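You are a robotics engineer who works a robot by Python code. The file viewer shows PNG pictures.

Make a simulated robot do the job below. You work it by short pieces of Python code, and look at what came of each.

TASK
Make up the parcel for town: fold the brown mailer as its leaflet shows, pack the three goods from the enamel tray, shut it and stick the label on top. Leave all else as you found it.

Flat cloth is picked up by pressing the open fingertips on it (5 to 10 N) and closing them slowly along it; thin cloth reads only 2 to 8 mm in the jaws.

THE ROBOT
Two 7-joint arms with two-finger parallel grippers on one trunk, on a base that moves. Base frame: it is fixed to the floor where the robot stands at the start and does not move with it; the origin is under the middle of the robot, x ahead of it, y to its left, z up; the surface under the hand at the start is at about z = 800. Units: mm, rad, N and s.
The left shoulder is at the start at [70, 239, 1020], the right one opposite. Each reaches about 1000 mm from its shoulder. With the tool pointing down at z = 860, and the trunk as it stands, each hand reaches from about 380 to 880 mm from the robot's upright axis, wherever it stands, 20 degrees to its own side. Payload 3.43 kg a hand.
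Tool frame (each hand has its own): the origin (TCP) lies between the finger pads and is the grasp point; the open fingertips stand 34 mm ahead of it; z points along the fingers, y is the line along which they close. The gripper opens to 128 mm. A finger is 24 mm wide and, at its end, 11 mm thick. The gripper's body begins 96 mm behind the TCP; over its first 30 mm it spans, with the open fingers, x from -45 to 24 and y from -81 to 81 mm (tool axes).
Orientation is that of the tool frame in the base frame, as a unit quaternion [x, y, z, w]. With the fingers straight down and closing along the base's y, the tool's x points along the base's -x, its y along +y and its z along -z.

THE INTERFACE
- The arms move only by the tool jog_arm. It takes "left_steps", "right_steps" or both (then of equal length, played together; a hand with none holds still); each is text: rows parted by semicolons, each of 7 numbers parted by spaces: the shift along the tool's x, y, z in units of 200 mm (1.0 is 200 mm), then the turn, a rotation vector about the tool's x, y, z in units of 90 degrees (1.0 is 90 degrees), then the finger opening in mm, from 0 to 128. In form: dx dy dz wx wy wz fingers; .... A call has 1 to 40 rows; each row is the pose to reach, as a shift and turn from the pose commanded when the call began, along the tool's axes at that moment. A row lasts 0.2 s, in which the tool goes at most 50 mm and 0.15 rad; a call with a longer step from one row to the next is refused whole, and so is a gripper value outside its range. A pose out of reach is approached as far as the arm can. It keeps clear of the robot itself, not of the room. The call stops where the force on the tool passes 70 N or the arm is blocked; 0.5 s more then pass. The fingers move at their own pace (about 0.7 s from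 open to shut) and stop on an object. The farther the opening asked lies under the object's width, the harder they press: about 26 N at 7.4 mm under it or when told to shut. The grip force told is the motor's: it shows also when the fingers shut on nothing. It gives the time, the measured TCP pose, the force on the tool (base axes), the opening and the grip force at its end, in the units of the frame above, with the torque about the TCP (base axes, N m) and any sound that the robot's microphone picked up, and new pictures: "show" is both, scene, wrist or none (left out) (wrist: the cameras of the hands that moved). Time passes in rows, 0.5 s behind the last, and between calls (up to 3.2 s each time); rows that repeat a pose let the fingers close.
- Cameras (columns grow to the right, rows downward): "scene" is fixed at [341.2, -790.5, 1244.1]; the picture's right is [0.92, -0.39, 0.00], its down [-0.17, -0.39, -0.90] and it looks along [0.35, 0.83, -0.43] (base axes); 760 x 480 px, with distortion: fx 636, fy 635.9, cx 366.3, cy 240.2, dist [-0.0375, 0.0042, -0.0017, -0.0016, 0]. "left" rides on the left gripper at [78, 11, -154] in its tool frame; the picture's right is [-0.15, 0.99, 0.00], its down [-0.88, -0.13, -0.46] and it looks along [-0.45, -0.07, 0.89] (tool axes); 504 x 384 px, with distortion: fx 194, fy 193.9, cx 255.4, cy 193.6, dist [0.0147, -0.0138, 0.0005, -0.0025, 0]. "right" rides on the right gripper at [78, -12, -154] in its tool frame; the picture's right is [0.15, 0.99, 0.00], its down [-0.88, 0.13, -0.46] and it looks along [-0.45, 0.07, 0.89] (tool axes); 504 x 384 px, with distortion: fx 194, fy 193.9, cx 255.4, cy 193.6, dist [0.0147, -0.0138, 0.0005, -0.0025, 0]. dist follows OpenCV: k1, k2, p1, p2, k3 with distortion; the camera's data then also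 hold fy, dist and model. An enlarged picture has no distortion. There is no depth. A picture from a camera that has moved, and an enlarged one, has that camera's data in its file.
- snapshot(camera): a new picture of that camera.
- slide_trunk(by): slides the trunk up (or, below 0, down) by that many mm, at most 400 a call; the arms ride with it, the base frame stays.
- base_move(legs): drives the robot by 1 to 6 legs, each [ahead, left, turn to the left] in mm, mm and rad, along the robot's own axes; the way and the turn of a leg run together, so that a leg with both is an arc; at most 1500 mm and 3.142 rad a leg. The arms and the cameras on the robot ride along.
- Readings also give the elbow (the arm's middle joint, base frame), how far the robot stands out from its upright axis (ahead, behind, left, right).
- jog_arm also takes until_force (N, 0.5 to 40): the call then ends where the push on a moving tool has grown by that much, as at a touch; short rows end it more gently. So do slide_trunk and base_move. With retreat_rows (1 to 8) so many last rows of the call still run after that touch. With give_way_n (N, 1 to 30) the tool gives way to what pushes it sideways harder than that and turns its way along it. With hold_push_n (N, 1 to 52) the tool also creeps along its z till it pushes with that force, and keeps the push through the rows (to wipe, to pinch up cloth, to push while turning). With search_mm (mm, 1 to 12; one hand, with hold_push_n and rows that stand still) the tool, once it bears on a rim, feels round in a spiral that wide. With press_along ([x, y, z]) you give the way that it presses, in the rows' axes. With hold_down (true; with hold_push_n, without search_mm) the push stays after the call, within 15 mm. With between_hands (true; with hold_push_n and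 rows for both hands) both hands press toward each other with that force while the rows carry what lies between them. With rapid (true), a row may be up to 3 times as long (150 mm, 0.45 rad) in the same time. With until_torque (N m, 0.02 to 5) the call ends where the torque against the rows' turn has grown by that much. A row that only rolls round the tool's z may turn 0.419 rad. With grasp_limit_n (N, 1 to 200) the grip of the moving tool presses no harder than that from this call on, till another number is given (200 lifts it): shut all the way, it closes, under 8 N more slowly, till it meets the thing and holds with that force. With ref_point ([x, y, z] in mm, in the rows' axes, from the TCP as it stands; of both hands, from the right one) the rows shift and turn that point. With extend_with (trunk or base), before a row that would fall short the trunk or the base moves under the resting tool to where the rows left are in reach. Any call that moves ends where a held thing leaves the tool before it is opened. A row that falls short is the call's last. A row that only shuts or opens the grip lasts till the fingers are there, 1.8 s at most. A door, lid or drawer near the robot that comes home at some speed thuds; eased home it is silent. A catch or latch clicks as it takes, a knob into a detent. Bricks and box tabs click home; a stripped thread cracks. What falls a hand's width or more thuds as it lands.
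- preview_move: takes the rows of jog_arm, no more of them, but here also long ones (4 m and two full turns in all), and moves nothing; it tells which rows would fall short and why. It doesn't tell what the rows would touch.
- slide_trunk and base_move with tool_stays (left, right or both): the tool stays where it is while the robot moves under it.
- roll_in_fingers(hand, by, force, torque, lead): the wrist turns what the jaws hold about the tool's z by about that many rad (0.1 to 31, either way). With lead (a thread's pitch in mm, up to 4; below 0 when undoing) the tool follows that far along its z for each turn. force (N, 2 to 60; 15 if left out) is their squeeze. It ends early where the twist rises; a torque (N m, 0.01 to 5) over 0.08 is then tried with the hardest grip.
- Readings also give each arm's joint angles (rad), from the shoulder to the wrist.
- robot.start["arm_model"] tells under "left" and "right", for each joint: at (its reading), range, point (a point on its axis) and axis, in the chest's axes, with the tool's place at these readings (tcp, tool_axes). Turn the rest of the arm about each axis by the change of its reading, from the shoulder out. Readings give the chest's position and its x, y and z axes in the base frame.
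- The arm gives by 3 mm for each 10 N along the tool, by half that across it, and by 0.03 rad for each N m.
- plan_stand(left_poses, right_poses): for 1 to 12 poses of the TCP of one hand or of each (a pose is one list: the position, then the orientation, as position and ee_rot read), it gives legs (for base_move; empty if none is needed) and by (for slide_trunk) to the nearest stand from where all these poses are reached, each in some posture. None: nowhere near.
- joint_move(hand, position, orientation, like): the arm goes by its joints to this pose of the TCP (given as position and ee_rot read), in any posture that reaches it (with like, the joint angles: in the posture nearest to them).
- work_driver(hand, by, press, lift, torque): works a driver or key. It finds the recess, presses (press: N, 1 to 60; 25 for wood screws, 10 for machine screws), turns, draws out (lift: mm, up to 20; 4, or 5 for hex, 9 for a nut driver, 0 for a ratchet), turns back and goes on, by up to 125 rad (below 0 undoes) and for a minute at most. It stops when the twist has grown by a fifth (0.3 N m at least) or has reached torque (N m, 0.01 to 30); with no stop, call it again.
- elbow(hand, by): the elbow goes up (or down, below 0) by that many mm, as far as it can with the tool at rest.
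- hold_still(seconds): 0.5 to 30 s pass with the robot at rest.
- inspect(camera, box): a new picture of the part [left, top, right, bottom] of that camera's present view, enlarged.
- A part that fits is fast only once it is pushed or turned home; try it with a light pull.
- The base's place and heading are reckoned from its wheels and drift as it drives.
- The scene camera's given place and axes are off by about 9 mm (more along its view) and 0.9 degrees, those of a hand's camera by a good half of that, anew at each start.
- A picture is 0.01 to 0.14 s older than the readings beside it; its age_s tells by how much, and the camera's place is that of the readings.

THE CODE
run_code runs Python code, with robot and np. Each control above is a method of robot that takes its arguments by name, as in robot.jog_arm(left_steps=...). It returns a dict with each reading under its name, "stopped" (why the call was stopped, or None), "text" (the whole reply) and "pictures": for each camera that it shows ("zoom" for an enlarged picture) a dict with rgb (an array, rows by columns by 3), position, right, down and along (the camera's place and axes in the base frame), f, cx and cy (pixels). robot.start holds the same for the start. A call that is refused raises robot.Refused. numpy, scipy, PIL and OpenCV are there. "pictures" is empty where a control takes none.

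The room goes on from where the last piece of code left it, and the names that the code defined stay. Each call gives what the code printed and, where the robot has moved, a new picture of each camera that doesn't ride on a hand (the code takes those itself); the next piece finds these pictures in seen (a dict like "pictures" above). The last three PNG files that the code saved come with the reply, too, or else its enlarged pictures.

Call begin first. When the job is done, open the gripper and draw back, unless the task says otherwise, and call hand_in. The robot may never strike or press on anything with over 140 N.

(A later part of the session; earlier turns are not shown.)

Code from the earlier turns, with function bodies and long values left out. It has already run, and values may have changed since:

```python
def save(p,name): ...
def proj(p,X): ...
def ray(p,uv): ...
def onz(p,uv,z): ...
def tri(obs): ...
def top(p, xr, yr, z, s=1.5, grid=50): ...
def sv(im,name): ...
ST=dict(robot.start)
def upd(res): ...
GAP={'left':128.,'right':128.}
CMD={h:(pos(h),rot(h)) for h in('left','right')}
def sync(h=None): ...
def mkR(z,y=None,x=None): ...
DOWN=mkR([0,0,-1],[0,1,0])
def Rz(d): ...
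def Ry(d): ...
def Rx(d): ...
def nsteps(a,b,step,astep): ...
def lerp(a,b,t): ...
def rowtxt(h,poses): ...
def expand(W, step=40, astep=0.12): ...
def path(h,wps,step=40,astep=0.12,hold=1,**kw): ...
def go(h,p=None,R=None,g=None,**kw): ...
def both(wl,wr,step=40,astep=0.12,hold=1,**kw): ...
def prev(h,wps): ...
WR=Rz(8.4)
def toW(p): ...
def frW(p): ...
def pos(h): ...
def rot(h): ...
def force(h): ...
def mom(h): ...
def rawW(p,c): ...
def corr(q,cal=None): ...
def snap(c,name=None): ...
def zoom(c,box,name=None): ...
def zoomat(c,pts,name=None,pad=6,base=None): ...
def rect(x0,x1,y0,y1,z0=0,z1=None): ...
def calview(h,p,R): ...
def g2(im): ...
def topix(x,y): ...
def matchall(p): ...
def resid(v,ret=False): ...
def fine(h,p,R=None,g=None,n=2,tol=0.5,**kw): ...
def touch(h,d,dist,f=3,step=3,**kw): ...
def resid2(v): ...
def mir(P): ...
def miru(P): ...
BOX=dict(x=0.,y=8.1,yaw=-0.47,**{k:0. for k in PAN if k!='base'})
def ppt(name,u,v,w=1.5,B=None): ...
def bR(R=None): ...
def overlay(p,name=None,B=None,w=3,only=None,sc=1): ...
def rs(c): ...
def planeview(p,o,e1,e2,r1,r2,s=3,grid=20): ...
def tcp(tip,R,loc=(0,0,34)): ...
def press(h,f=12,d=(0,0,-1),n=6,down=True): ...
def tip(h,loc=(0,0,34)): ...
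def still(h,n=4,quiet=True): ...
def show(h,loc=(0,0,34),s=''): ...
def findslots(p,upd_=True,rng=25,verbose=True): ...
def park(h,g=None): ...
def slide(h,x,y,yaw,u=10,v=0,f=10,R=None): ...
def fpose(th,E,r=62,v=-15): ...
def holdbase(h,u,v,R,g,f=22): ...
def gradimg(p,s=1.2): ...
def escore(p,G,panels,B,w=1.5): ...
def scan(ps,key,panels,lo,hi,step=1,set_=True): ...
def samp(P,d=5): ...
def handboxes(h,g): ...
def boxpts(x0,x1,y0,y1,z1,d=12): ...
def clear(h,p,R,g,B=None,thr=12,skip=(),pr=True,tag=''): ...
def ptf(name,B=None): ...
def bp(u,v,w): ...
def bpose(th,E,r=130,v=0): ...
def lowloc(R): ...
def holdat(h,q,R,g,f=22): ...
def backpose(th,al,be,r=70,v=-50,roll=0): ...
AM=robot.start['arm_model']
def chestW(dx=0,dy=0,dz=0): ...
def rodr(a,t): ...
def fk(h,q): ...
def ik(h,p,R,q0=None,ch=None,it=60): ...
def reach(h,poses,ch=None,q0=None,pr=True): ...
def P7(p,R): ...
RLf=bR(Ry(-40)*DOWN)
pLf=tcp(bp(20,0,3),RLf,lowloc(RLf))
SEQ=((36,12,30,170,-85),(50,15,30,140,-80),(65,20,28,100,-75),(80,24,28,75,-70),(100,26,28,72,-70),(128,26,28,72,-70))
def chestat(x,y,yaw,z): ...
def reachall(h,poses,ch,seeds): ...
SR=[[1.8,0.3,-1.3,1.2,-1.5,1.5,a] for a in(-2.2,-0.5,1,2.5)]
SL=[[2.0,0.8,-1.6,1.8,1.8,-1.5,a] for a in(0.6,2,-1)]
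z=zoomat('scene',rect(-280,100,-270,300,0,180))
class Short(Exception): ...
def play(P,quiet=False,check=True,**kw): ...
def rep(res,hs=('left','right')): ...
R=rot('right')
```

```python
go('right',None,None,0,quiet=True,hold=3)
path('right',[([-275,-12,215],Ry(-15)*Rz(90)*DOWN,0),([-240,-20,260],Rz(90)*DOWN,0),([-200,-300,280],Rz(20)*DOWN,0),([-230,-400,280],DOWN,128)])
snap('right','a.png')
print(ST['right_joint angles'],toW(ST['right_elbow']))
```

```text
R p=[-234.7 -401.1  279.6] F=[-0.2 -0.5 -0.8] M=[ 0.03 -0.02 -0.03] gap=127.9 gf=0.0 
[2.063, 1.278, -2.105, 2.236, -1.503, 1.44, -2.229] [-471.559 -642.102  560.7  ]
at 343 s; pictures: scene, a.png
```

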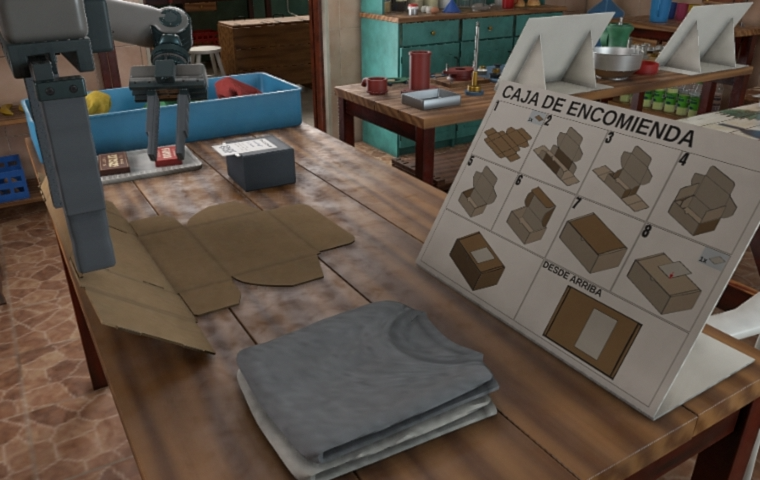

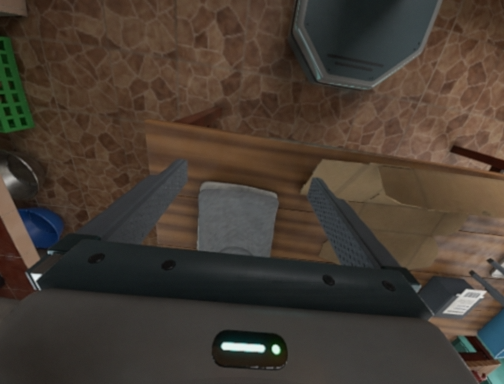

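```python
def rockpose(T,w=3,lean=22,u=15):
    Rb,tb=ptf('base',{**BOX,'tilt':T}); R=Rb*Ry(-lean)*DOWN
    return tcp(Rb.apply([u,0,w])+tb,R,(12,0,34)),R
for T,w in((36,120),(36,60),(36,3),(20,3),(0,3)): clear('left',*rockpose(T,w),128,{**BOX,'tilt':T,'B':36},thr=15,tag=T)
sync()
p,R=rockpose(36,120)
path('left',[([-40,180,240],Rz(-45)*DOWN,None),(p+[0,0,60],R,128),(p,R,128),rockpose(36,25)],quiet=True)
path('left',[rockpose(36,4)]+[rockpose(T,4) for T in(30,24,18,12,6,1)],step=6,hold=3)
BOX['tilt']=0
z=zoomat('scene',rect(-280,200,-270,300,0,200)); findslots(z); scan(z,'B',['eBR','eBL','wR','wL','tuck'],10,60); overlay(z,'b.png')
```

```text
36 {}
36 {}
36 {'tip+/base': 0.3, 'tip-/base': 0.3}
20 {'tip+/base': 0.3, 'tip-/base': 0.3}
0 {'tip+/base': 0.3, 'tip-/base': 0.3, 'tip+/table': 3.0, 'tip-/table': 3.0}
L p=[-173.    29.6   40.5] F=[ 0.4 -0.3  0.1] M=[-0.   -0.02 -0.01] gap=127.4 gf=0.0 
slots 3 pose [-187.9   29.6] 0.25 res 2.42
B = 28.0 score 0.458 median 0.22
at 353 s; pictures: scene, b.png
```

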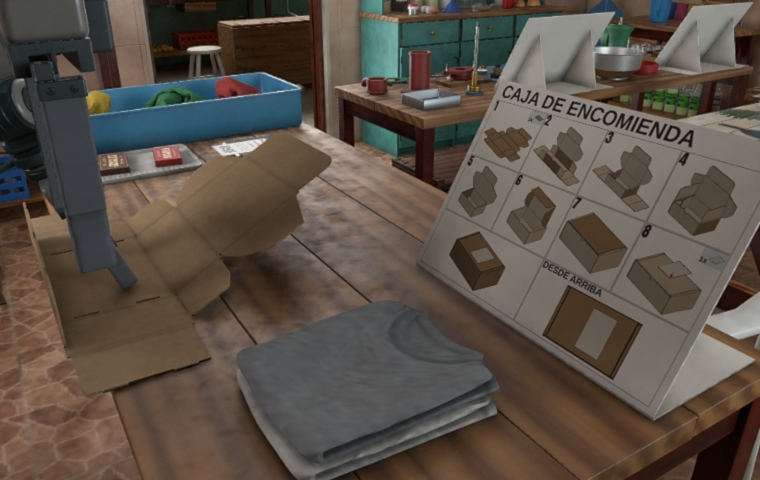

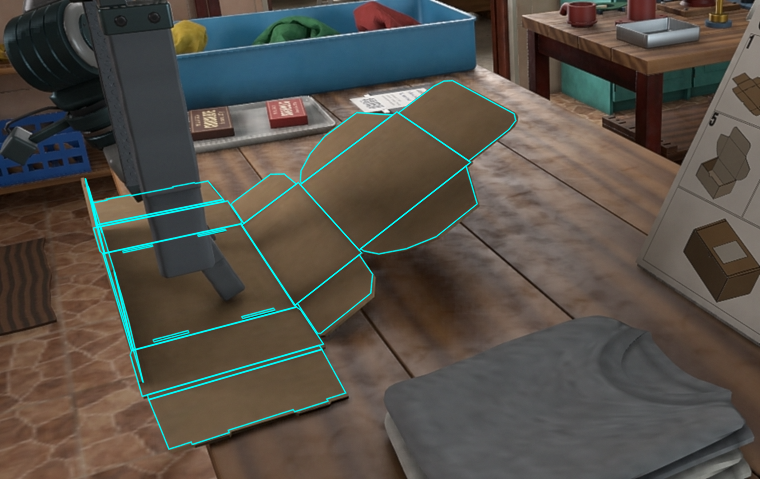

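```python
touch('left',[0,0,-1],10,3,1.5,quiet=True); press('left',28)
z=zoomat('scene',rect(-280,200,-270,300,0,200)); findslots(z); scan(z,'B',['eBR','eBL','wR','wL','tuck'],10,60)
def hookpose(th,r=262,ga=28,dv=0,roll=0):
    a=np.radians(th); rr=np.array([np.cos(a),0,np.sin(a)]); n=np.array([np.sin(a),0,-np.cos(a)]); g=np.radians(ga)
    d=np.cos(g)*np.array([0,1,0])+np.sin(g)*n; m=np.cos(g)*n-np.sin(g)*np.array([0,1,0])
    R=bR(mkR(d,x=rr)*Rz(roll))
    q=bp(76,-102+dv,1.5)+Rz(BOX['yaw']).apply(rr*r+n*1.5+m*12)
    return q,R
for roll in(0,180,90,-90):
    print(roll)
    for th,B in((22,29),(29,29),(60,60),(100,100)): clear('right',*hookpose(th,roll=roll),0,{**BOX,'B':B},thr=12,tag=th)
    b=reachall('right',[hookpose(t,roll=roll) for t in(22,40,60,80,100)],chestW(),SR); print(None if b is None else (b[0],np.round(b[1],1)))
```

```text
L p=[-172.3   29.    37.6] F=[-1.2  2.2 27.4] M=[0.04 0.01 0.01] gap=127.4 gf=0.0 
slots 2 pose [-188.6   26. ] 0.71 res 0.63
B = 29.0 score 0.493 median 0.226
0
22 {}
29 {'tip+/tuck': 11.8, 'tip-/tuck': 0.8, 'fing-/tuck': 5.8}
60 {'tip+/tuck': 11.8, 'tip-/tuck': 0.8, 'fing-/tuck': 5.8}
100 {'tip+/tuck': 11.8, 'tip-/tuck': 0.8, 'fing-/tuck': 5.8}
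None
180
22 {}
29 {'tip+/tuck': 0.8, 'tip-/tuck': 11.8, 'fing+/tuck': 5.8}
60 {'tip+/tuck': 0.8, 'tip-/tuck': 11.8, 'fing+/tuck': 5.8}
100 {'tip+/tuck': 0.8, 'tip-/tuck': 11.8, 'fing+/tuck': 5.8}
None
90
22 {'body/wR': 11.5}
29 {'fing+/lid': 11.3, 'tip+/tuck': -0.2, 'tip-/tuck': -0.2, 'fing+/tuck': 5.8, 'fing-/tuck': 5.8}
60 {'fing+/lid': 11.3, 'tip+/tuck': -0.2, 'tip-/tuck': -0.2, 'fing+/tuck': 5.8, 'fing-/tuck': 5.8}
100 {'fing+/lid': 11.3, 'tip+/tuck': -0.2, 'tip-/tuck': -0.2, 'fing+/tuck': 5.8, 'fing-/tuck': 5.8}
None
-90
22 {'body/wR': 11.5}
29 {'fing-/lid': 11.3, 'tip+/tuck': -0.2, 'tip-/tuck': -0.2, 'fing+/tuck': 5.8, 'fing-/tuck': 5.8}
60 {'fing-/lid': 11.3, 'tip+/tuck': -0.2, 'tip-/tuck': -0.2, 'fing+/tuck': 5.8, 'fing-/tuck': 5.8}
100 {'fing-/lid': 11.3, 'tip+/tuck': -0.2, 'tip-/tuck': -0.2, 'fing+/tuck': 5.8, 'fing-/tuck': 5.8}
None
at 356 s; pictures: scene, 354_zoom.png
```

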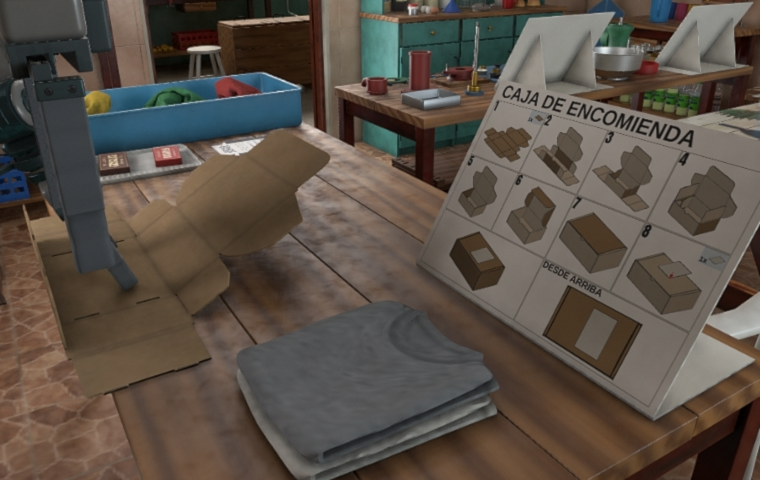

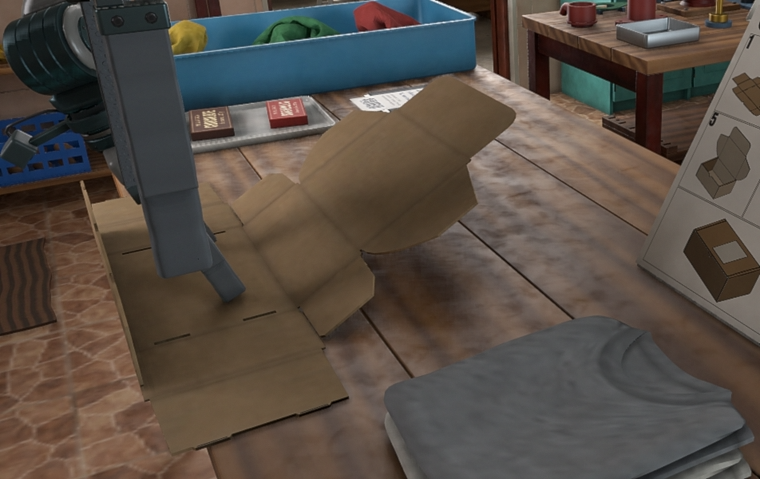

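```python
def hookpose(th,r=262,ga=35,ka=10,dv=0,roll=0):
    a=np.radians(th); rr=np.array([np.cos(a),0,np.sin(a)]); n=np.array([np.sin(a),0,-np.cos(a)]); g=np.radians(ga); k=np.radians(ka)
    d=(np.cos(g)*np.array([0,1,0])+np.sin(g)*n)*np.cos(k)+np.sin(k)*rr; m=np.cos(g)*n-np.sin(g)*np.array([0,1,0])
    R=bR(mkR(d,x=rr)*Rz(roll))
    q=bp(76,-102+dv,1.5)+Rz(BOX['yaw']).apply(rr*r+n*1.5+m*12)
    return q,R
HS=((21,38,14),(29,38,14),(45,35,10),(60,32,0),(80,30,-10),(100,28,-20))
for roll in(0,180,90,-90):
    print(roll)
    for th,ga,ka in HS[:2]: clear('right',*hookpose(th,ga=ga,ka=ka,roll=roll),0,{**BOX,'B':max(th,29)},thr=8,tag=th)
    ps=[hookpose(t,ga=ga,ka=ka,roll=roll) for t,ga,ka in HS]
    reach('right',ps,q0=[1.8,0.3,-1.3,1.2,-1.5,1.5,{0:1,180:-2,90:2.5,-90:-0.5}[roll]])
```

```text
0
21 {'body/wR': -0.2}
29 {'tip-/tuck': 0.7, 'fing-/tuck': 2.2}
err 0.0 q [ 0.94  0.38 -1.06  0.94 -1.2   0.67 -0.19] minmargin 0.79 j 2 elbow [-273. -379.  268.]
err 0.0 q [ 0.91  0.47 -1.08  1.15 -1.26  0.53 -0.16] minmargin 0.87 j 2 elbow [-290. -414.  267.]
err 0.0 q [ 0.86  0.59 -1.04  1.42 -1.28  0.43 -0.28] minmargin 0.99 j 2 elbow [-320. -458.  264.]
err 0.0 q [ 0.87  0.69 -1.05  1.63 -1.32  0.45 -0.34] minmargin 0.89 j 4 elbow [-337. -496.  284.]
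err 0.0 q [ 0.89  0.86 -1.15  1.95 -1.69  0.33 -0.18] minmargin 0.56 j 4 elbow [-369. -548.  315.]
err 0.0 q [ 0.45  0.81 -0.69  2.26 -2.11  0.61 -0.22] minmargin 0.25 j 4 elbow [-454. -537.  226.]
180
21 {}
29 {'tip+/tuck': 0.7, 'fing+/tuck': 2.2}
err 89.0 q [ 0.82  0.29 -0.68  0.94 -1.57  0.85 -2.98] minmargin 0.02 j 7 elbow [-290. -347.  230.]
err 79.6 q [ 0.78  0.38 -0.74  1.15 -1.57  0.73 -2.98] minmargin 0.02 j 7 elbow [-309. -381.  223.]
err 110.4 q [ 0.69  0.46 -0.68  1.42 -1.57  0.67 -2.98] minmargin 0.02 j 7 elbow [-342. -417.  209.]
err 132.0 q [ 0.68  0.56 -0.69  1.63 -1.57  0.7  -2.98] minmargin 0.02 j 7 elbow [-359. -455.  220.]
err 0.0 q [ 1.29  0.89 -1.69  1.95 -2.37  0.02 -2.49] minmargin 0.49 j 5 elbow [-333. -558.  409.]
err 0.0 q [ 0.91  0.99 -1.31  2.26 -2.62  0.31 -2.69] minmargin 0.25 j 5 elbow [-402. -584.  340.]
90
21 {'body/wR': -3.4}
29 {'tip+/tuck': -0.3, 'tip-/tuck': -0.3, 'fing+/tuck': 1.4, 'fing-/tuck': 5.4}
err 0.0 q [ 0.94  0.39 -1.07  0.94 -1.2   0.67  1.38] minmargin 0.79 j 2 elbow [-273. -379.  269.]
err 0.0 q [ 0.92  0.47 -1.09  1.15 -1.25  0.53  1.41] minmargin 0.88 j 2 elbow [-290. -414.  268.]
err 0.0 q [ 0.86  0.59 -1.05  1.42 -1.27  0.43  1.29] minmargin 0.99 j 2 elbow [-320. -459.  266.]
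err 0.0 q [ 0.88  0.7  -1.07  1.63 -1.31  0.44  1.22] minmargin 0.89 j 4 elbow [-336. -497.  287.]
err 0.0 q [ 0.9   0.86 -1.17  1.95 -1.69  0.32  1.4 ] minmargin 0.56 j 4 elbow [-368. -549.  318.]
err 0.0 q [ 0.45  0.8  -0.68  2.26 -2.1   0.62  1.34] minmargin 0.25 j 4 elbow [-455. -536.  223.]
-90
21 {'body/wR': -3.4}
29 {'tip+/tuck': -0.3, 'tip-/tuck': -0.3, 'fing+/tuck': 5.4, 'fing-/tuck': 1.4}
err 0.0 q [ 0.93  0.38 -1.04  0.94 -1.23  0.68 -1.75] minmargin 0.78 j 2 elbow [-274. -377.  266.]
err 0.0 q [ 0.9   0.46 -1.04  1.15 -1.31  0.56 -1.72] minmargin 0.86 j 2 elbow [-293. -410.  261.]
err 0.0 q [ 0.82  0.56 -0.96  1.42 -1.35  0.48 -1.82] minmargin 0.97 j 2 elbow [-326. -451.  251.]
err 0.0 q [ 0.8   0.66 -0.94  1.63 -1.41  0.52 -1.88] minmargin 0.89 j 4 elbow [-344. -486.  263.]
err 0.0 q [ 0.81  0.83 -1.04  1.95 -1.7   0.4  -1.77] minmargin 0.56 j 4 elbow [-377. -541.  294.]
err 0.0 q [ 0.47  0.82 -0.71  2.26 -2.11  0.6  -1.77] minmargin 0.25 j 4 elbow [-452. -540.  230.]
at 356 s; pictures: none, as the robot has not moved
```

```python
HS=((24,38,8),(29,38,8),(45,35,5),(60,32,0),(80,30,-10),(100,28,-20))
hp=lambda t,ga,ka,dv=0,r=272: hookpose(t,r=r,ga=ga,ka=ka,dv=dv)
p,R=hp(*HS[0]); d=R.apply([0,0,1])
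for s in(0,20,40,70): clear('right',p-d*s,R,0,thr=10,tag=s)
sync('right')
wps=[([-100,-300,260],Rx(25)*Rz(60)*DOWN,0),(p-d*70+[0,-20,80],R,0),(p-d*70,R,0)]
print(R.as_matrix())
prev('right',wps+[hp(*s) for s in HS])
```

```text
0 {}
20 {}
40 {}
70 {}
[[ 0.871  0.328  0.365]
 [-0.099 -0.612  0.785]
 [ 0.481 -0.72  -0.5  ]]
right hand would fall short: row 1, 2 (row 1: joint 7 at its end (1 is at the shoulder); short by 61.0 mm and 0.401 rad; another posture of the arm reaches the last pose; with extend_with the robot looks for a place from which the rows are in reach)
at 356 s; pictures: scene
```

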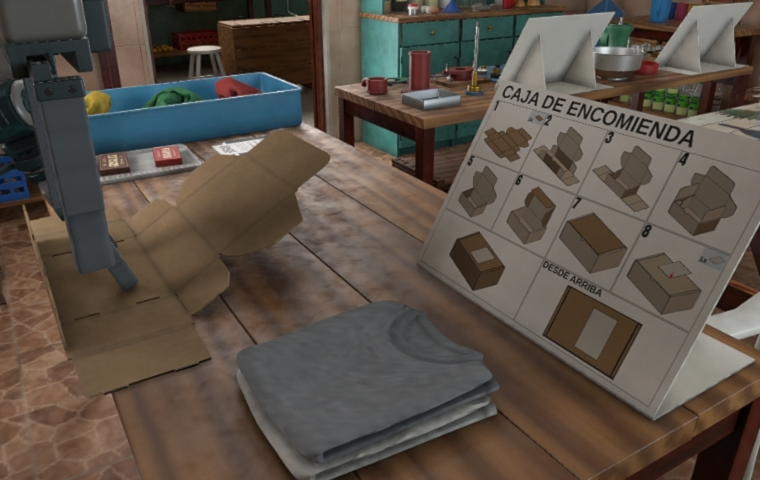

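```python
wps=[([-100,-300,270],Rx(25)*Rz(-80)*DOWN,0),(p-d*70+[-20,-10,80],R,0),(p-d*70,R,0)]
path('right',wps)
fine('right',p-d*60,R)
go('right',p,R,step=15,quiet=True)
z=zoomat('scene',rect(-120,220,-270,200,0,200),'a.png')
path('right',[hp(*s) for s in HS[1:4]],step=15,astep=0.06,hold=3)
z=zoomat('scene',rect(-280,200,-270,300,0,280)); findslots(z); scan(z,'B',['eBR','eBL'],30,70); scan(z,'lid',['wR','wL','tuck'],-5,35); overlay(z,'b.png')
print(toW(ST['right_elbow']))
```

```text
R p=[ 119.2 -133.3  137.4] F=[-0.3 -0.2 -0.4] M=[-0.   -0.01  0.01] gap=0.0 gf=0.1 
R p=[ 36.2 -81.6 231.6] F=[-0.4 -0.5 -0.5] M=[-0.   -0.02  0.  ] gap=0.0 gf=0.1 
slots 2 pose [-188.1   26.2] 0.52 res 0.51
B = 56.0 score 0.395 median 0.301
lid = 7.0 score 0.434 median 0.286
[-304.22  -514.478  377.7  ]
at 370 s; pictures: scene, a.png, b.png
```

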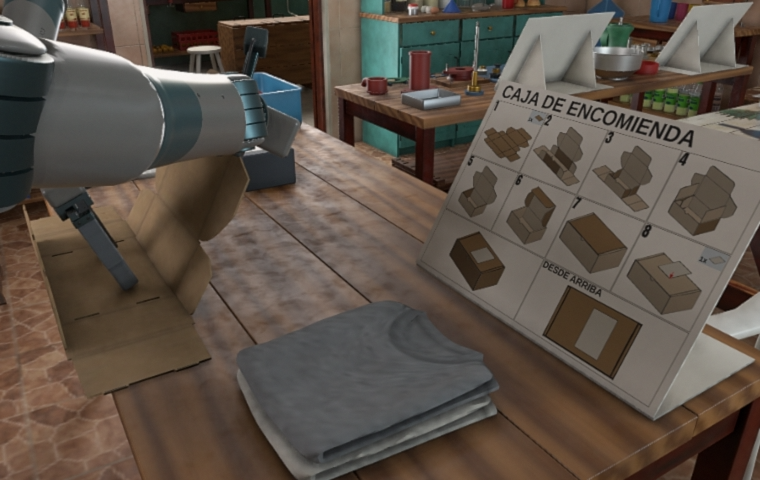

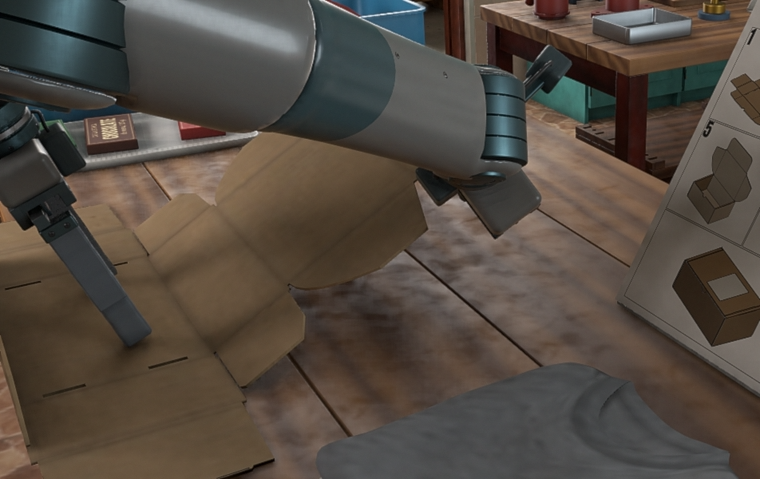

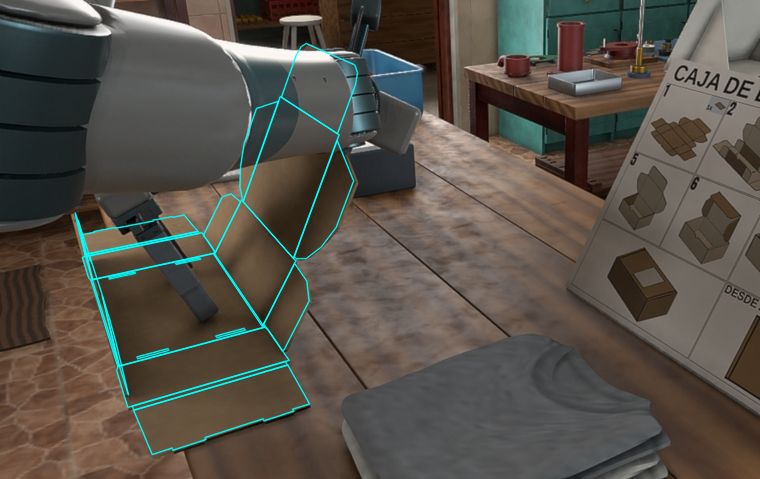

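```python
path('right',[hp(*s) for s in HS[4:6]],step=15,astep=0.06,hold=3)
z=zoomat('scene',rect(-280,100,-270,300,0,280)); findslots(z); scan(z,'B',['eBR','eBL'],70,110); scan(z,'lid',['wR','wL','tuck'],-5,35); overlay(z,'a.png')
zr=snap('right'); overlay(zr,'b.png',sc=2)
```

```text
R p=[-148.1  -82.8  269.1] F=[ 1.2 -1.6  0.5] M=[-0.02  0.01  0.01] gap=0.0 gf=0.0 
slots 2 pose [-188.4   26.2] 0.49 res 0.46
B = 94.0 score 0.534 median 0.424
lid = 10.0 score 0.52 median 0.326
at 374 s; pictures: scene, a.png, b.png
```

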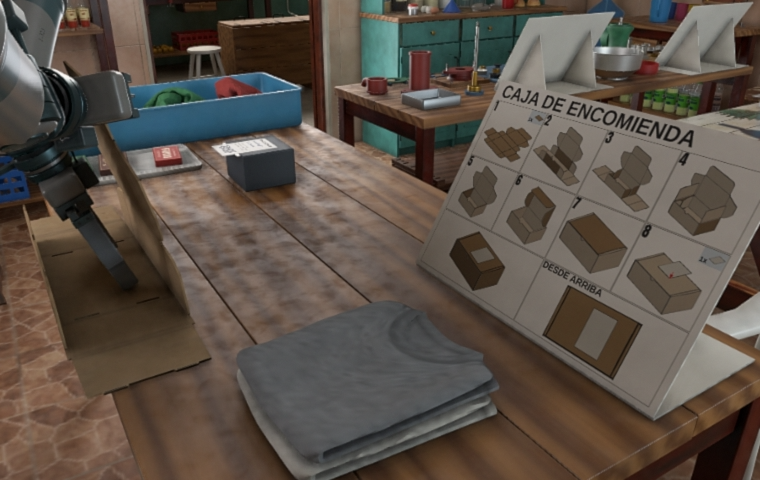

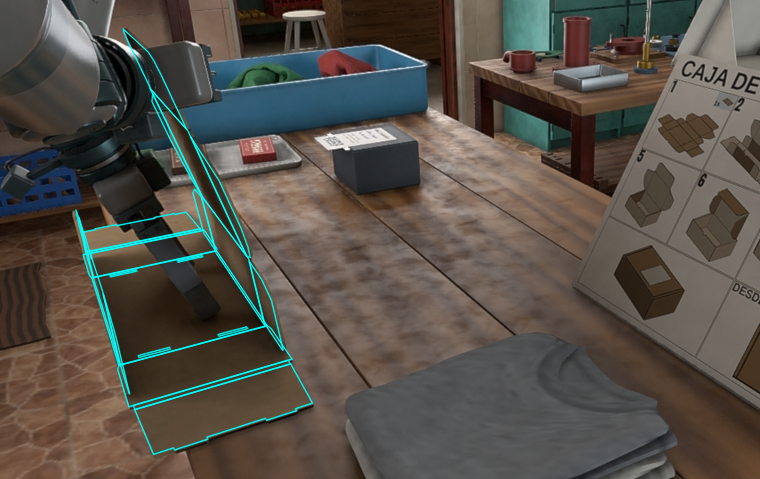

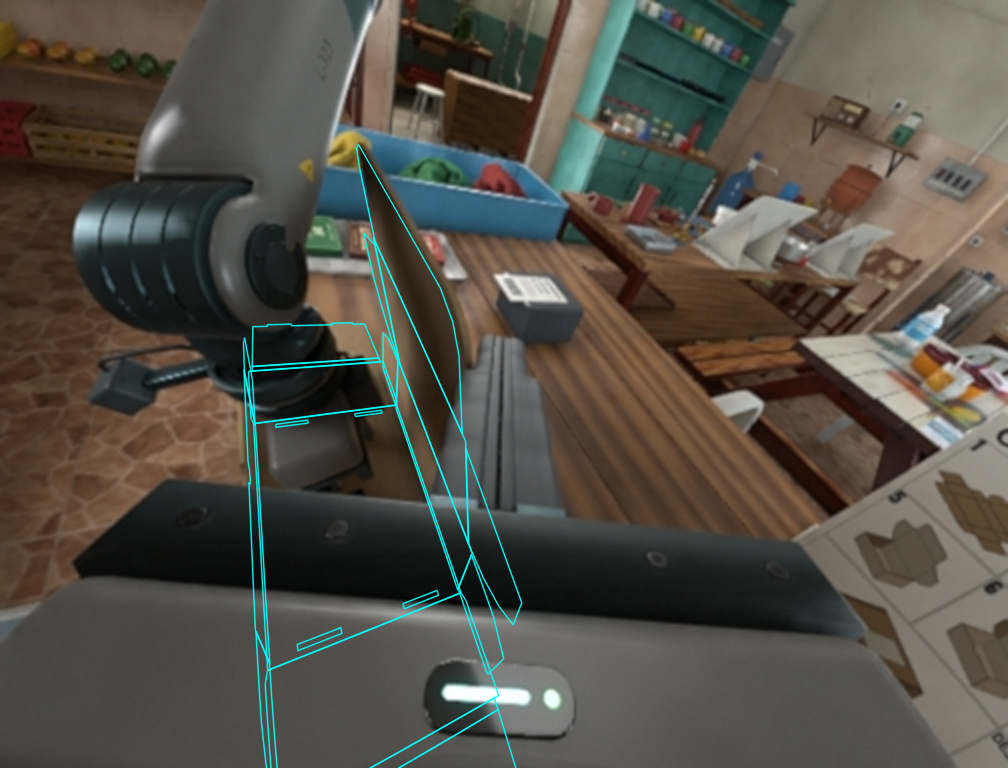

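```python
path('right',[hp(80,30,-10),hp(60,32,0),hp(46,35,5)],step=15,astep=0.06,hold=3)
p,R=CMD['right']; d=R.apply([0,0,1])
go('right',p-d*70,R,step=20,quiet=True)
path('right',[([-80,-260,330],Rx(25)*Rz(-80)*DOWN,0)],quiet=True)
z=zoomat('scene',rect(-280,100,-270,300,0,280)); findslots(z); scan(z,'B',['eBR','eBL'],40,80); scan(z,'lid',['wR','wL','tuck'],-8,25); overlay(z,'a.png')
```

```text
R p=[ 85.2 -80.5 187.5] F=[0.5 0.8 0. ] M=[-0.02 -0.01  0.02] gap=0.0 gf=0.1 
slots 2 pose [-188.2   26. ] 0.53 res 0.45
B = 57.0 score 0.376 median 0.294
lid = -1.0 score 0.55 median 0.253
at 383 s; pictures: scene, a.png
```

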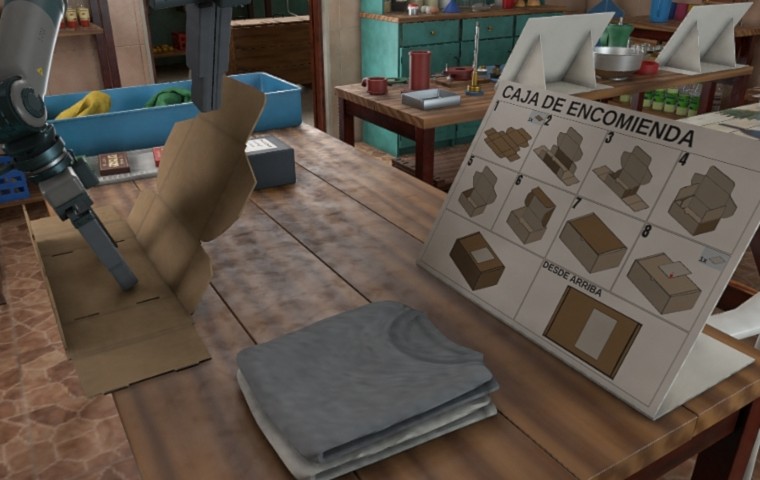

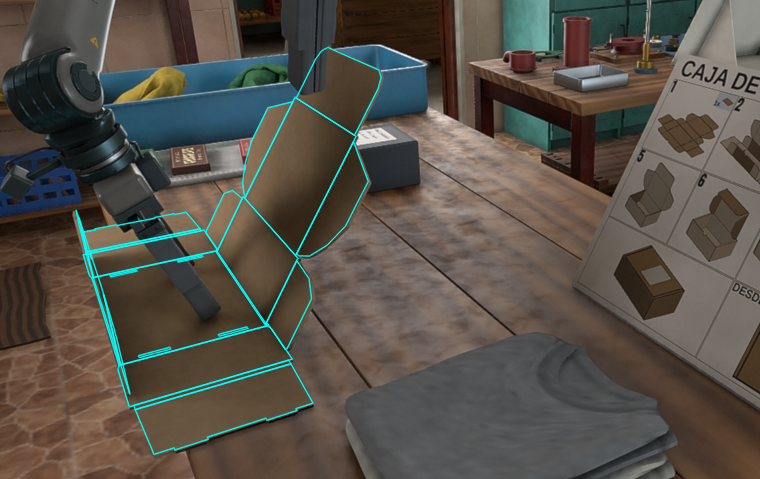

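```python
BOX['lid']=0
sync()
p=pos('left'); d=rot('left').apply([0,0,1])
path('left',[(p-d*15,None,None)],step=5,quiet=True)
RLs=bR(Rx(-10)*Rz(-90)*DOWN)
path('left',[(p-d*120,None,None),([-215,270,160],RLs,80)],quiet=True)
z=zoomat('scene',rect(-280,100,-270,300,0,280)); findslots(z)
holdat('left',bp(18,245,3),RLs,80,22)
HS2=((48,35,5),(60,32,0),(80,26,-5),(100,14,-5),(115,6,0),(126,2,0),(134,0,0))
for s in HS2: clear('right',*hp(*s),0,{**BOX,'B':max(57,s[0]-6),'lid':9 if s[0]>60 else 0},thr=10,tag=s)
clear('left',pos('left'),rot('left'),80,{**BOX,'B':128,'lid':10},thr=25)
p,R=hp(*HS2[0]); d=R.apply([0,0,1])
prev('right',[(p-d*70,R)]+[hp(*s) for s in HS2])
```

```text
slots 4 pose [-189.2   26.2] 0.57 res 0.64
L p=[-173.7  264.6   39.5] F=[-4.6  2.3 21.3] M=[ 0.2   0.08 -0.08] gap=80.1 gf=0.1 
(48, 35, 5) {}
(60, 32, 0) {'tip+/tuck': -0.8, 'tip-/tuck': -6.2}
(80, 26, -5) {'tip-/tuck': 1.3, 'fing-/tuck': 3.9}
(100, 14, -5) {'tip-/tuck': 1.5, 'fing-/tuck': 4.6}
(115, 6, 0) {'tip-/tuck': 1.5, 'fing-/tuck': 6.2}
(126, 2, 0) {'tip-/tuck': 1.6, 'fing-/tuck': 6.4}
(134, 0, 0) {'tip-/tuck': 1.6, 'fing-/tuck': 6.5}
 {'tip+/sL': 18.4, 'tip-/sL': 18.2, 'tip+/tL': 11.1, 'tip-/tL': 10.9, 'tip+/iL': 1.0, 'tip-/iL': 1.1, 'tip+/table': 3.9, 'tip-/table': 4.0}
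every row is in reach
at 395 s; pictures: scene, 392_zoom.png
```

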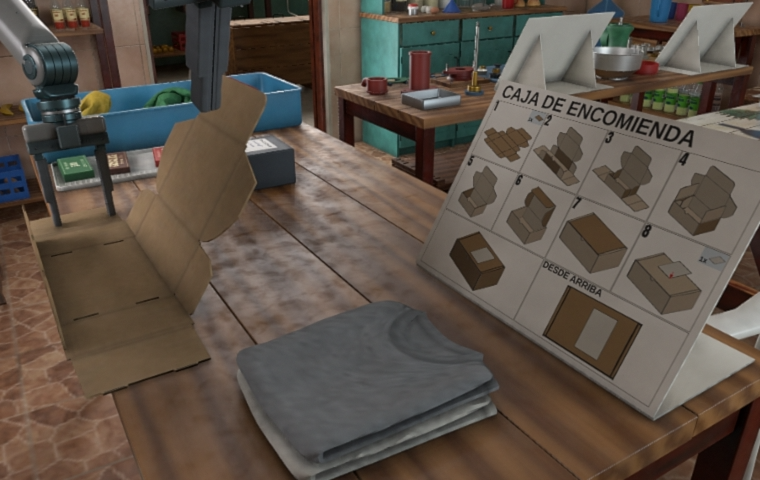

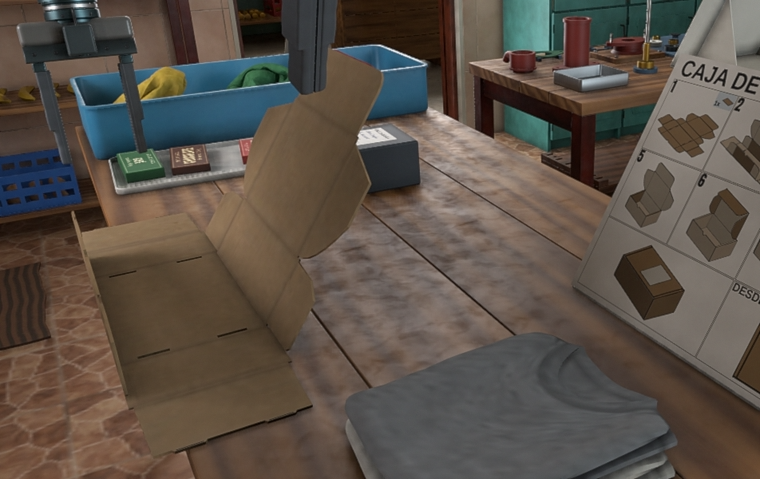

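```python
def chk(h,wps,B=None,thr=8,skip=(),g=None):
    P=expand({h:wps},20,0.1)[h]; worst={}
    for i,(p,R,gg) in enumerate(P):
        for k,v in clear(h,p,R,gg if g is None else g,B,thr,skip,False).items():
            if k not in worst or v<worst[k][0]: worst[k]=(v,i)
    print('chk',h,len(P),worst); return worst
def safe(h,wps,thr=6,skip=(),**kw):
    w=chk(h,wps,None,thr,skip)
    if w: raise Short('too close')
    kw.setdefault('quiet',True)
    return path(h,wps,**kw)
sync('right')
p,R=hp(*HS2[0]); d=R.apply([0,0,1])
safe('right',[(p-d*100,R,0),(p-d*60,R,0)])
safe('right',[(p,R,0)],step=15)
path('right',[hp(*s) for s in HS2[1:4]],step=15,astep=0.06,hold=2)
z=zoomat('scene',rect(-280,100,-270,300,0,280)); findslots(z)
path('right',[hp(*s) for s in HS2[4:6]],step=12,astep=0.06,hold=3)
z=zoomat('scene',rect(-330,0,-270,300,0,280)); findslots(z,False); scan(z,'B',['eBR','eBL'],105,135); scan(z,'lid',['wR','wL','tuck'],-5,35); overlay(z,'a.png')
```

```text
chk right 17 {}
chk right 3 {}
R p=[-147.6  -78.4  271.7] F=[-0.  -1.4  0.5] M=[-0.01 -0.02  0.03] gap=0.0 gf=0.1 
slots 3 pose [-189.    27.2] 0.63 res 0.64
R p=[-260.5  -75.3  230.5] F=[ 1.3 -0.8  0.1] M=[-0.02  0.    0.01] gap=0.0 gf=0.0 
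slots not found [(np.float64(-147.79657011181985), np.float64(-85.61531970911113))]
B = 110.0 score 0.416 median 0.347
lid = 2.0 score 0.504 median 0.3
at 408 s; pictures: scene, a.png
```

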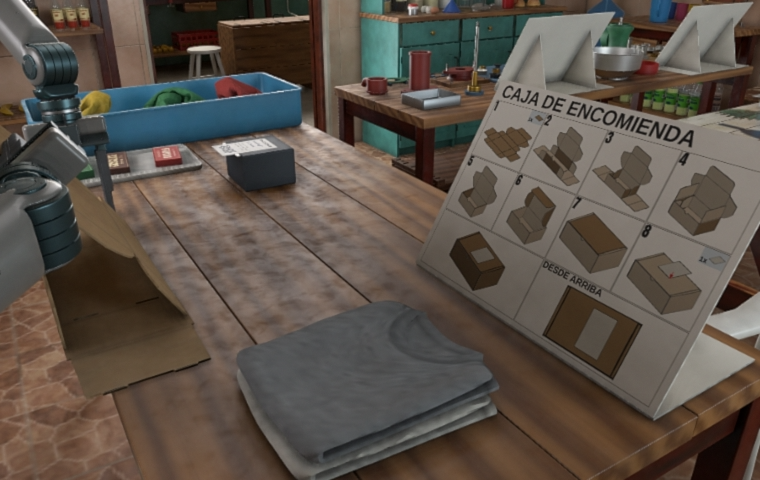

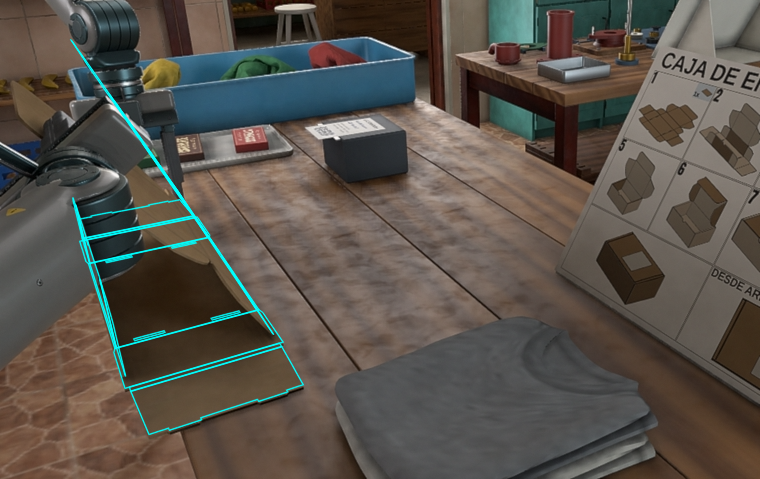

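```python
scan(z,'B',['eBR'],116,135); scan(z,'lid',['wR','tuck'],3,35)
path('right',[hp(115,6,0),hp(100,14,-5),hp(85,22,-5),hp(72,28,-3)],step=15,astep=0.06,hold=3)
z=zoomat('scene',rect(-280,50,-270,300,0,280)); findslots(z); scan(z,'B',['eBR','eBL'],70,100,0.5); scan(z,'lid',['wR','wL','tuck'],-8,25,0.5); overlay(z,'a.png')
overlay(snap('left'),'b.png',sc=2)
```

```text
B = 120.0 score 0.517 median 0.293
lid = 9.0 score 0.484 median 0.223
R p=[-16.2 -78.1 257.1] F=[ 0.2 -0.   0.3] M=[-0.01 -0.02  0.05] gap=0.0 gf=0.2 
slots 3 pose [-189.2   26.4] 0.46 res 0.56
B = 81.0 score 0.453 median 0.37
lid = 0.0 score 0.323 median 0.219
at 413 s; pictures: scene, a.png, b.png
```

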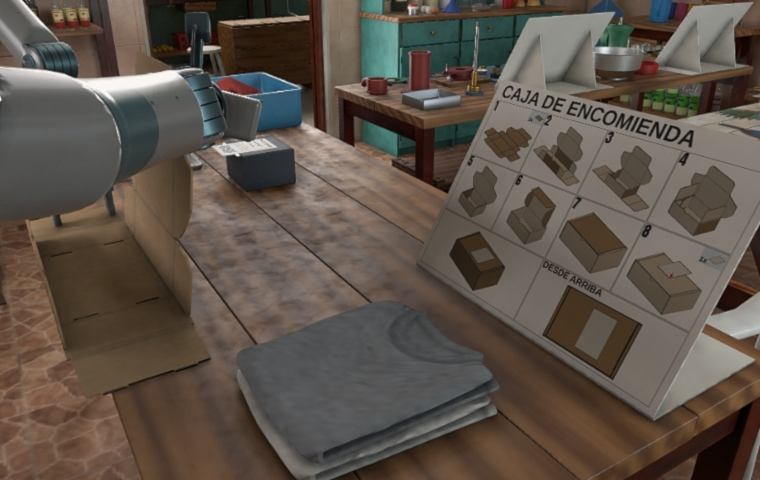

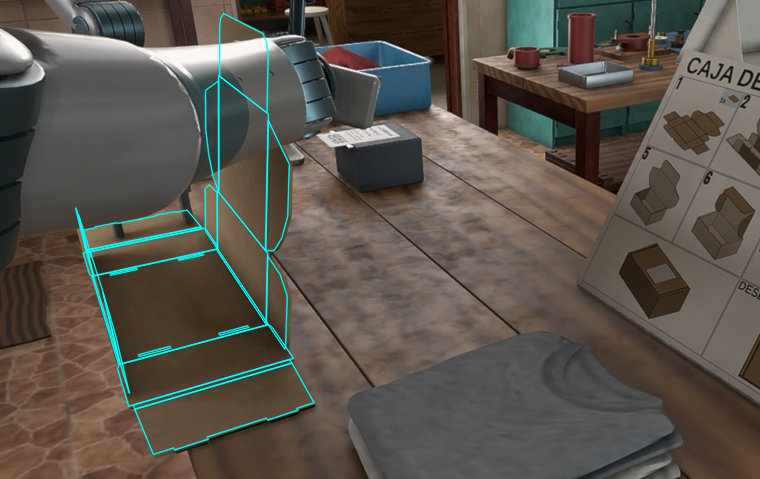

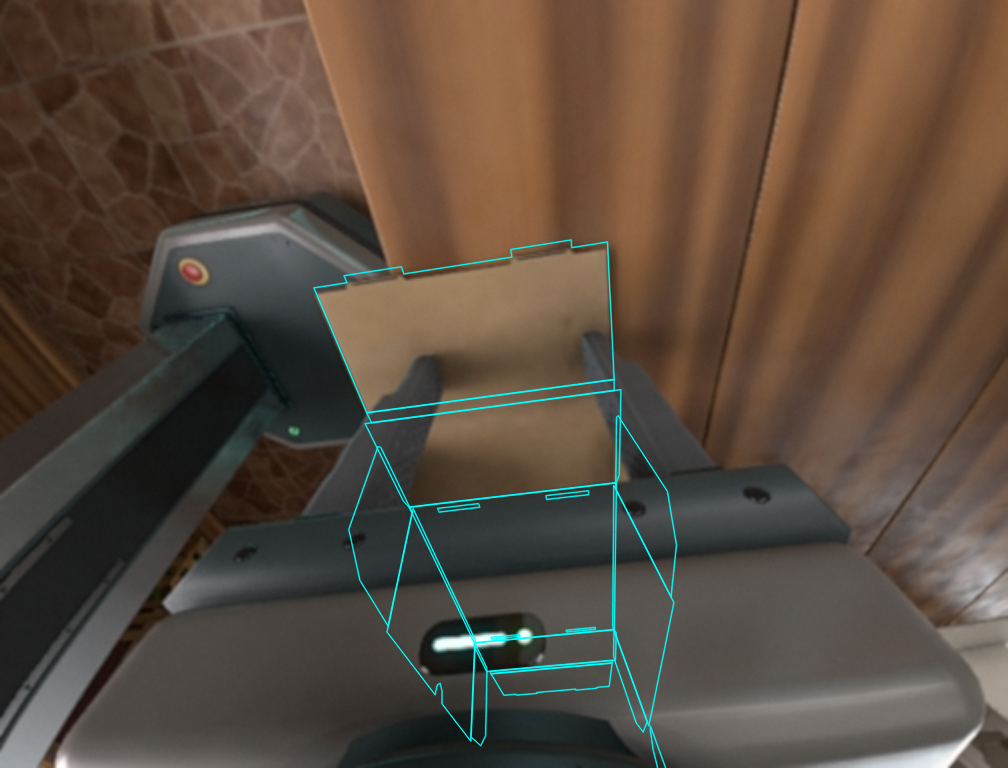

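```python
path('right',[hp(85,22,-5)]+[hp(*s) for s in HS2[3:7]],step=12,astep=0.06,hold=3)
path('right',[hp(126,2,0),hp(115,6,0),hp(100,14,-5),hp(88,20,-5),hp(80,24,-3)],step=15,astep=0.06,hold=3)
p,R=CMD['right']; d=R.apply([0,0,1])
go('right',p-d*70,R,step=20,quiet=True)
path('right',[([-80,-300,400],Rx(25)*Rz(-80)*DOWN,0)],quiet=True)
z=zoomat('scene',rect(-280,50,-270,300,0,310)); findslots(z); scan(z,'B',['eBR','eBL','wR','wL'],80,96,0.5); scan(z,'lid',['wR','wL','tuck'],-8,8,0.5); scan(z,'F',['F','eFR','eFL'],84,96,0.5); overlay(z,'a.png')
```

```text
R p=[-291.2  -75.   206.9] F=[-0.   0.5  0.6] M=[-0.03 -0.03  0.01] gap=0.0 gf=0.1 
R p=[-52.8 -79.3 267.5] F=[-0.3 -0.6 -0.5] M=[-0.   -0.02 -0.04] gap=0.0 gf=0.1 
slots 3 pose [-189.    26.4] 0.54 res 0.72
B = 96.0 score 0.535 median 0.322
lid = 1.0 score 0.495 median 0.355
F = 90.5 score 0.525 median 0.46
at 429 s; pictures: scene, a.png
```

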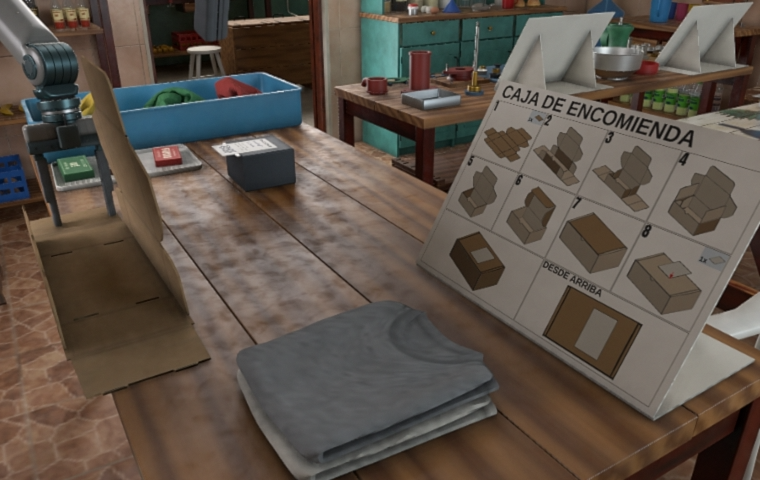

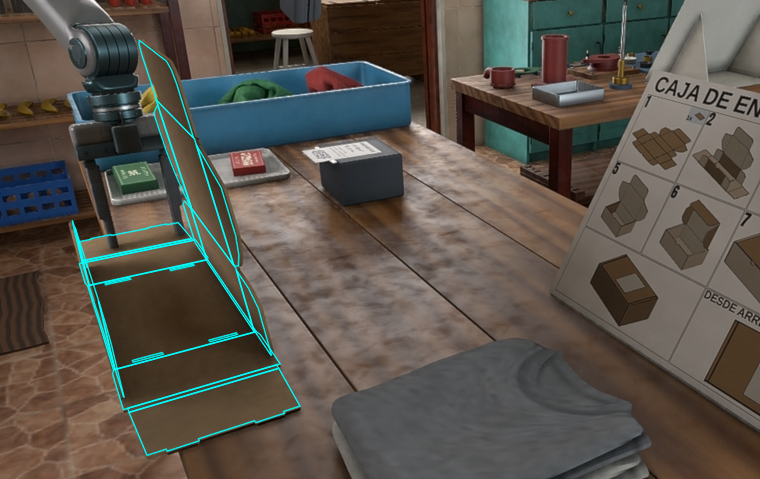

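```python
def hookin(th,r=272,ga=0,ka=0,dv=0):
    a=np.radians(th); rr=np.array([np.cos(a),0,np.sin(a)]); n=np.array([np.sin(a),0,-np.cos(a)]); g=np.radians(ga); k=np.radians(ka)
    d=(np.cos(g)*np.array([0,1,0])+np.sin(g)*n)*np.cos(k)+np.sin(k)*rr
    R=bR(mkR(d,x=rr))
    return bp(76,-102+dv,1.5)+Rz(BOX['yaw']).apply(rr*r-n*(12.5+34*np.sin(g))),R
def measB(lo=78,hi=100):
    z=zoomat('scene',rect(-280,50,-270,300,0,310)); findslots(z,verbose=False); scan(z,'B',['eBR','eBL','wR','wL'],lo,hi,0.5); scan(z,'lid',['wR','wL','tuck'],-8,8,0.5); return z
scan(z,'B',['eBR','eBL','wR','wL'],90,102,0.5)
p,R=hookin(105,ga=15,ka=-10); d=R.apply([0,0,1])
safe('right',[(p-d*110,R,0),(p,R,0)])
for t in(80,70):
    path('right',[hookin(a,ga=15,ka=-10) for a in np.r_[np.arange(95,t,-8),t]],step=10,hold=2,quiet=True)
    path('right',[hookin(a,ga=15,ka=-10) for a in np.r_[np.arange(t+8,104,8),104]],step=10,hold=3,quiet=True)
    BOX['lid']=0; print(t); z=measB()
    if BOX['B']<91: break
overlay(z,'a.png')
```

```text
B = 95.5 score 0.542 median 0.381
chk right 18 {}
80
B = 80.0 score 0.513 median 0.291
lid = 0.0 score 0.549 median 0.299
at 438 s; pictures: scene, a.png
```

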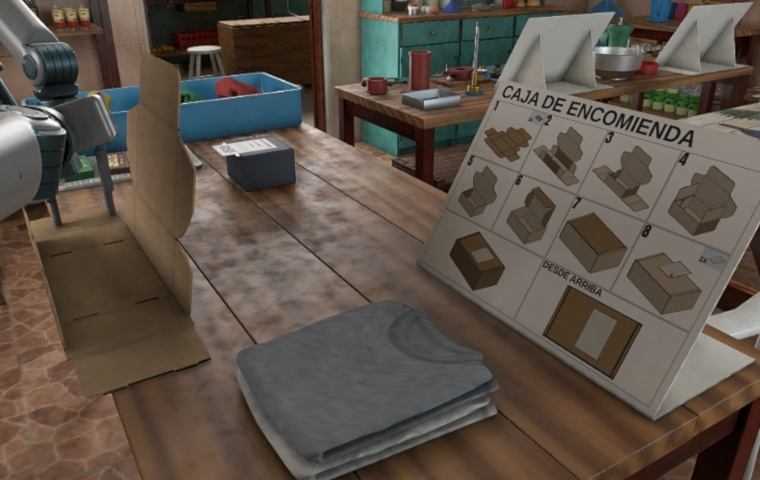

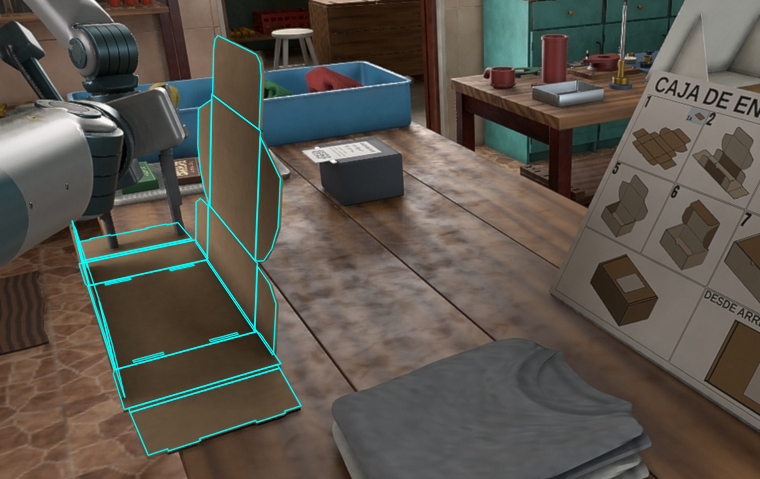

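```python
p,R=CMD['right']; d=R.apply([0,0,1])
p2,R2=hp(72,15,-10); d2=R2.apply([0,0,1])
safe('right',[(p-d*70,R,0),(p2-d2*70,R2,0),(p2,R2,0)])
path('right',[hp(a,15,-10) for a in(79,84,87,88.5)],step=6,hold=2,quiet=True)
path('right',[hp(a,15,-10) for a in(84,78)],step=10,hold=2,quiet=True)
p,R=CMD['right']; d=R.apply([0,0,1])
go('right',p-d*70,R,step=20,quiet=True)
path('right',[([-80,-320,400],Rx(25)*Rz(-80)*DOWN,0)],quiet=True)
z=measB(); overlay(z,'a.png')
```

```text
chk right 18 {}
B = 88.5 score 0.521 median 0.332
lid = -0.5 score 0.559 median 0.307
at 450 s; pictures: scene, a.png
```

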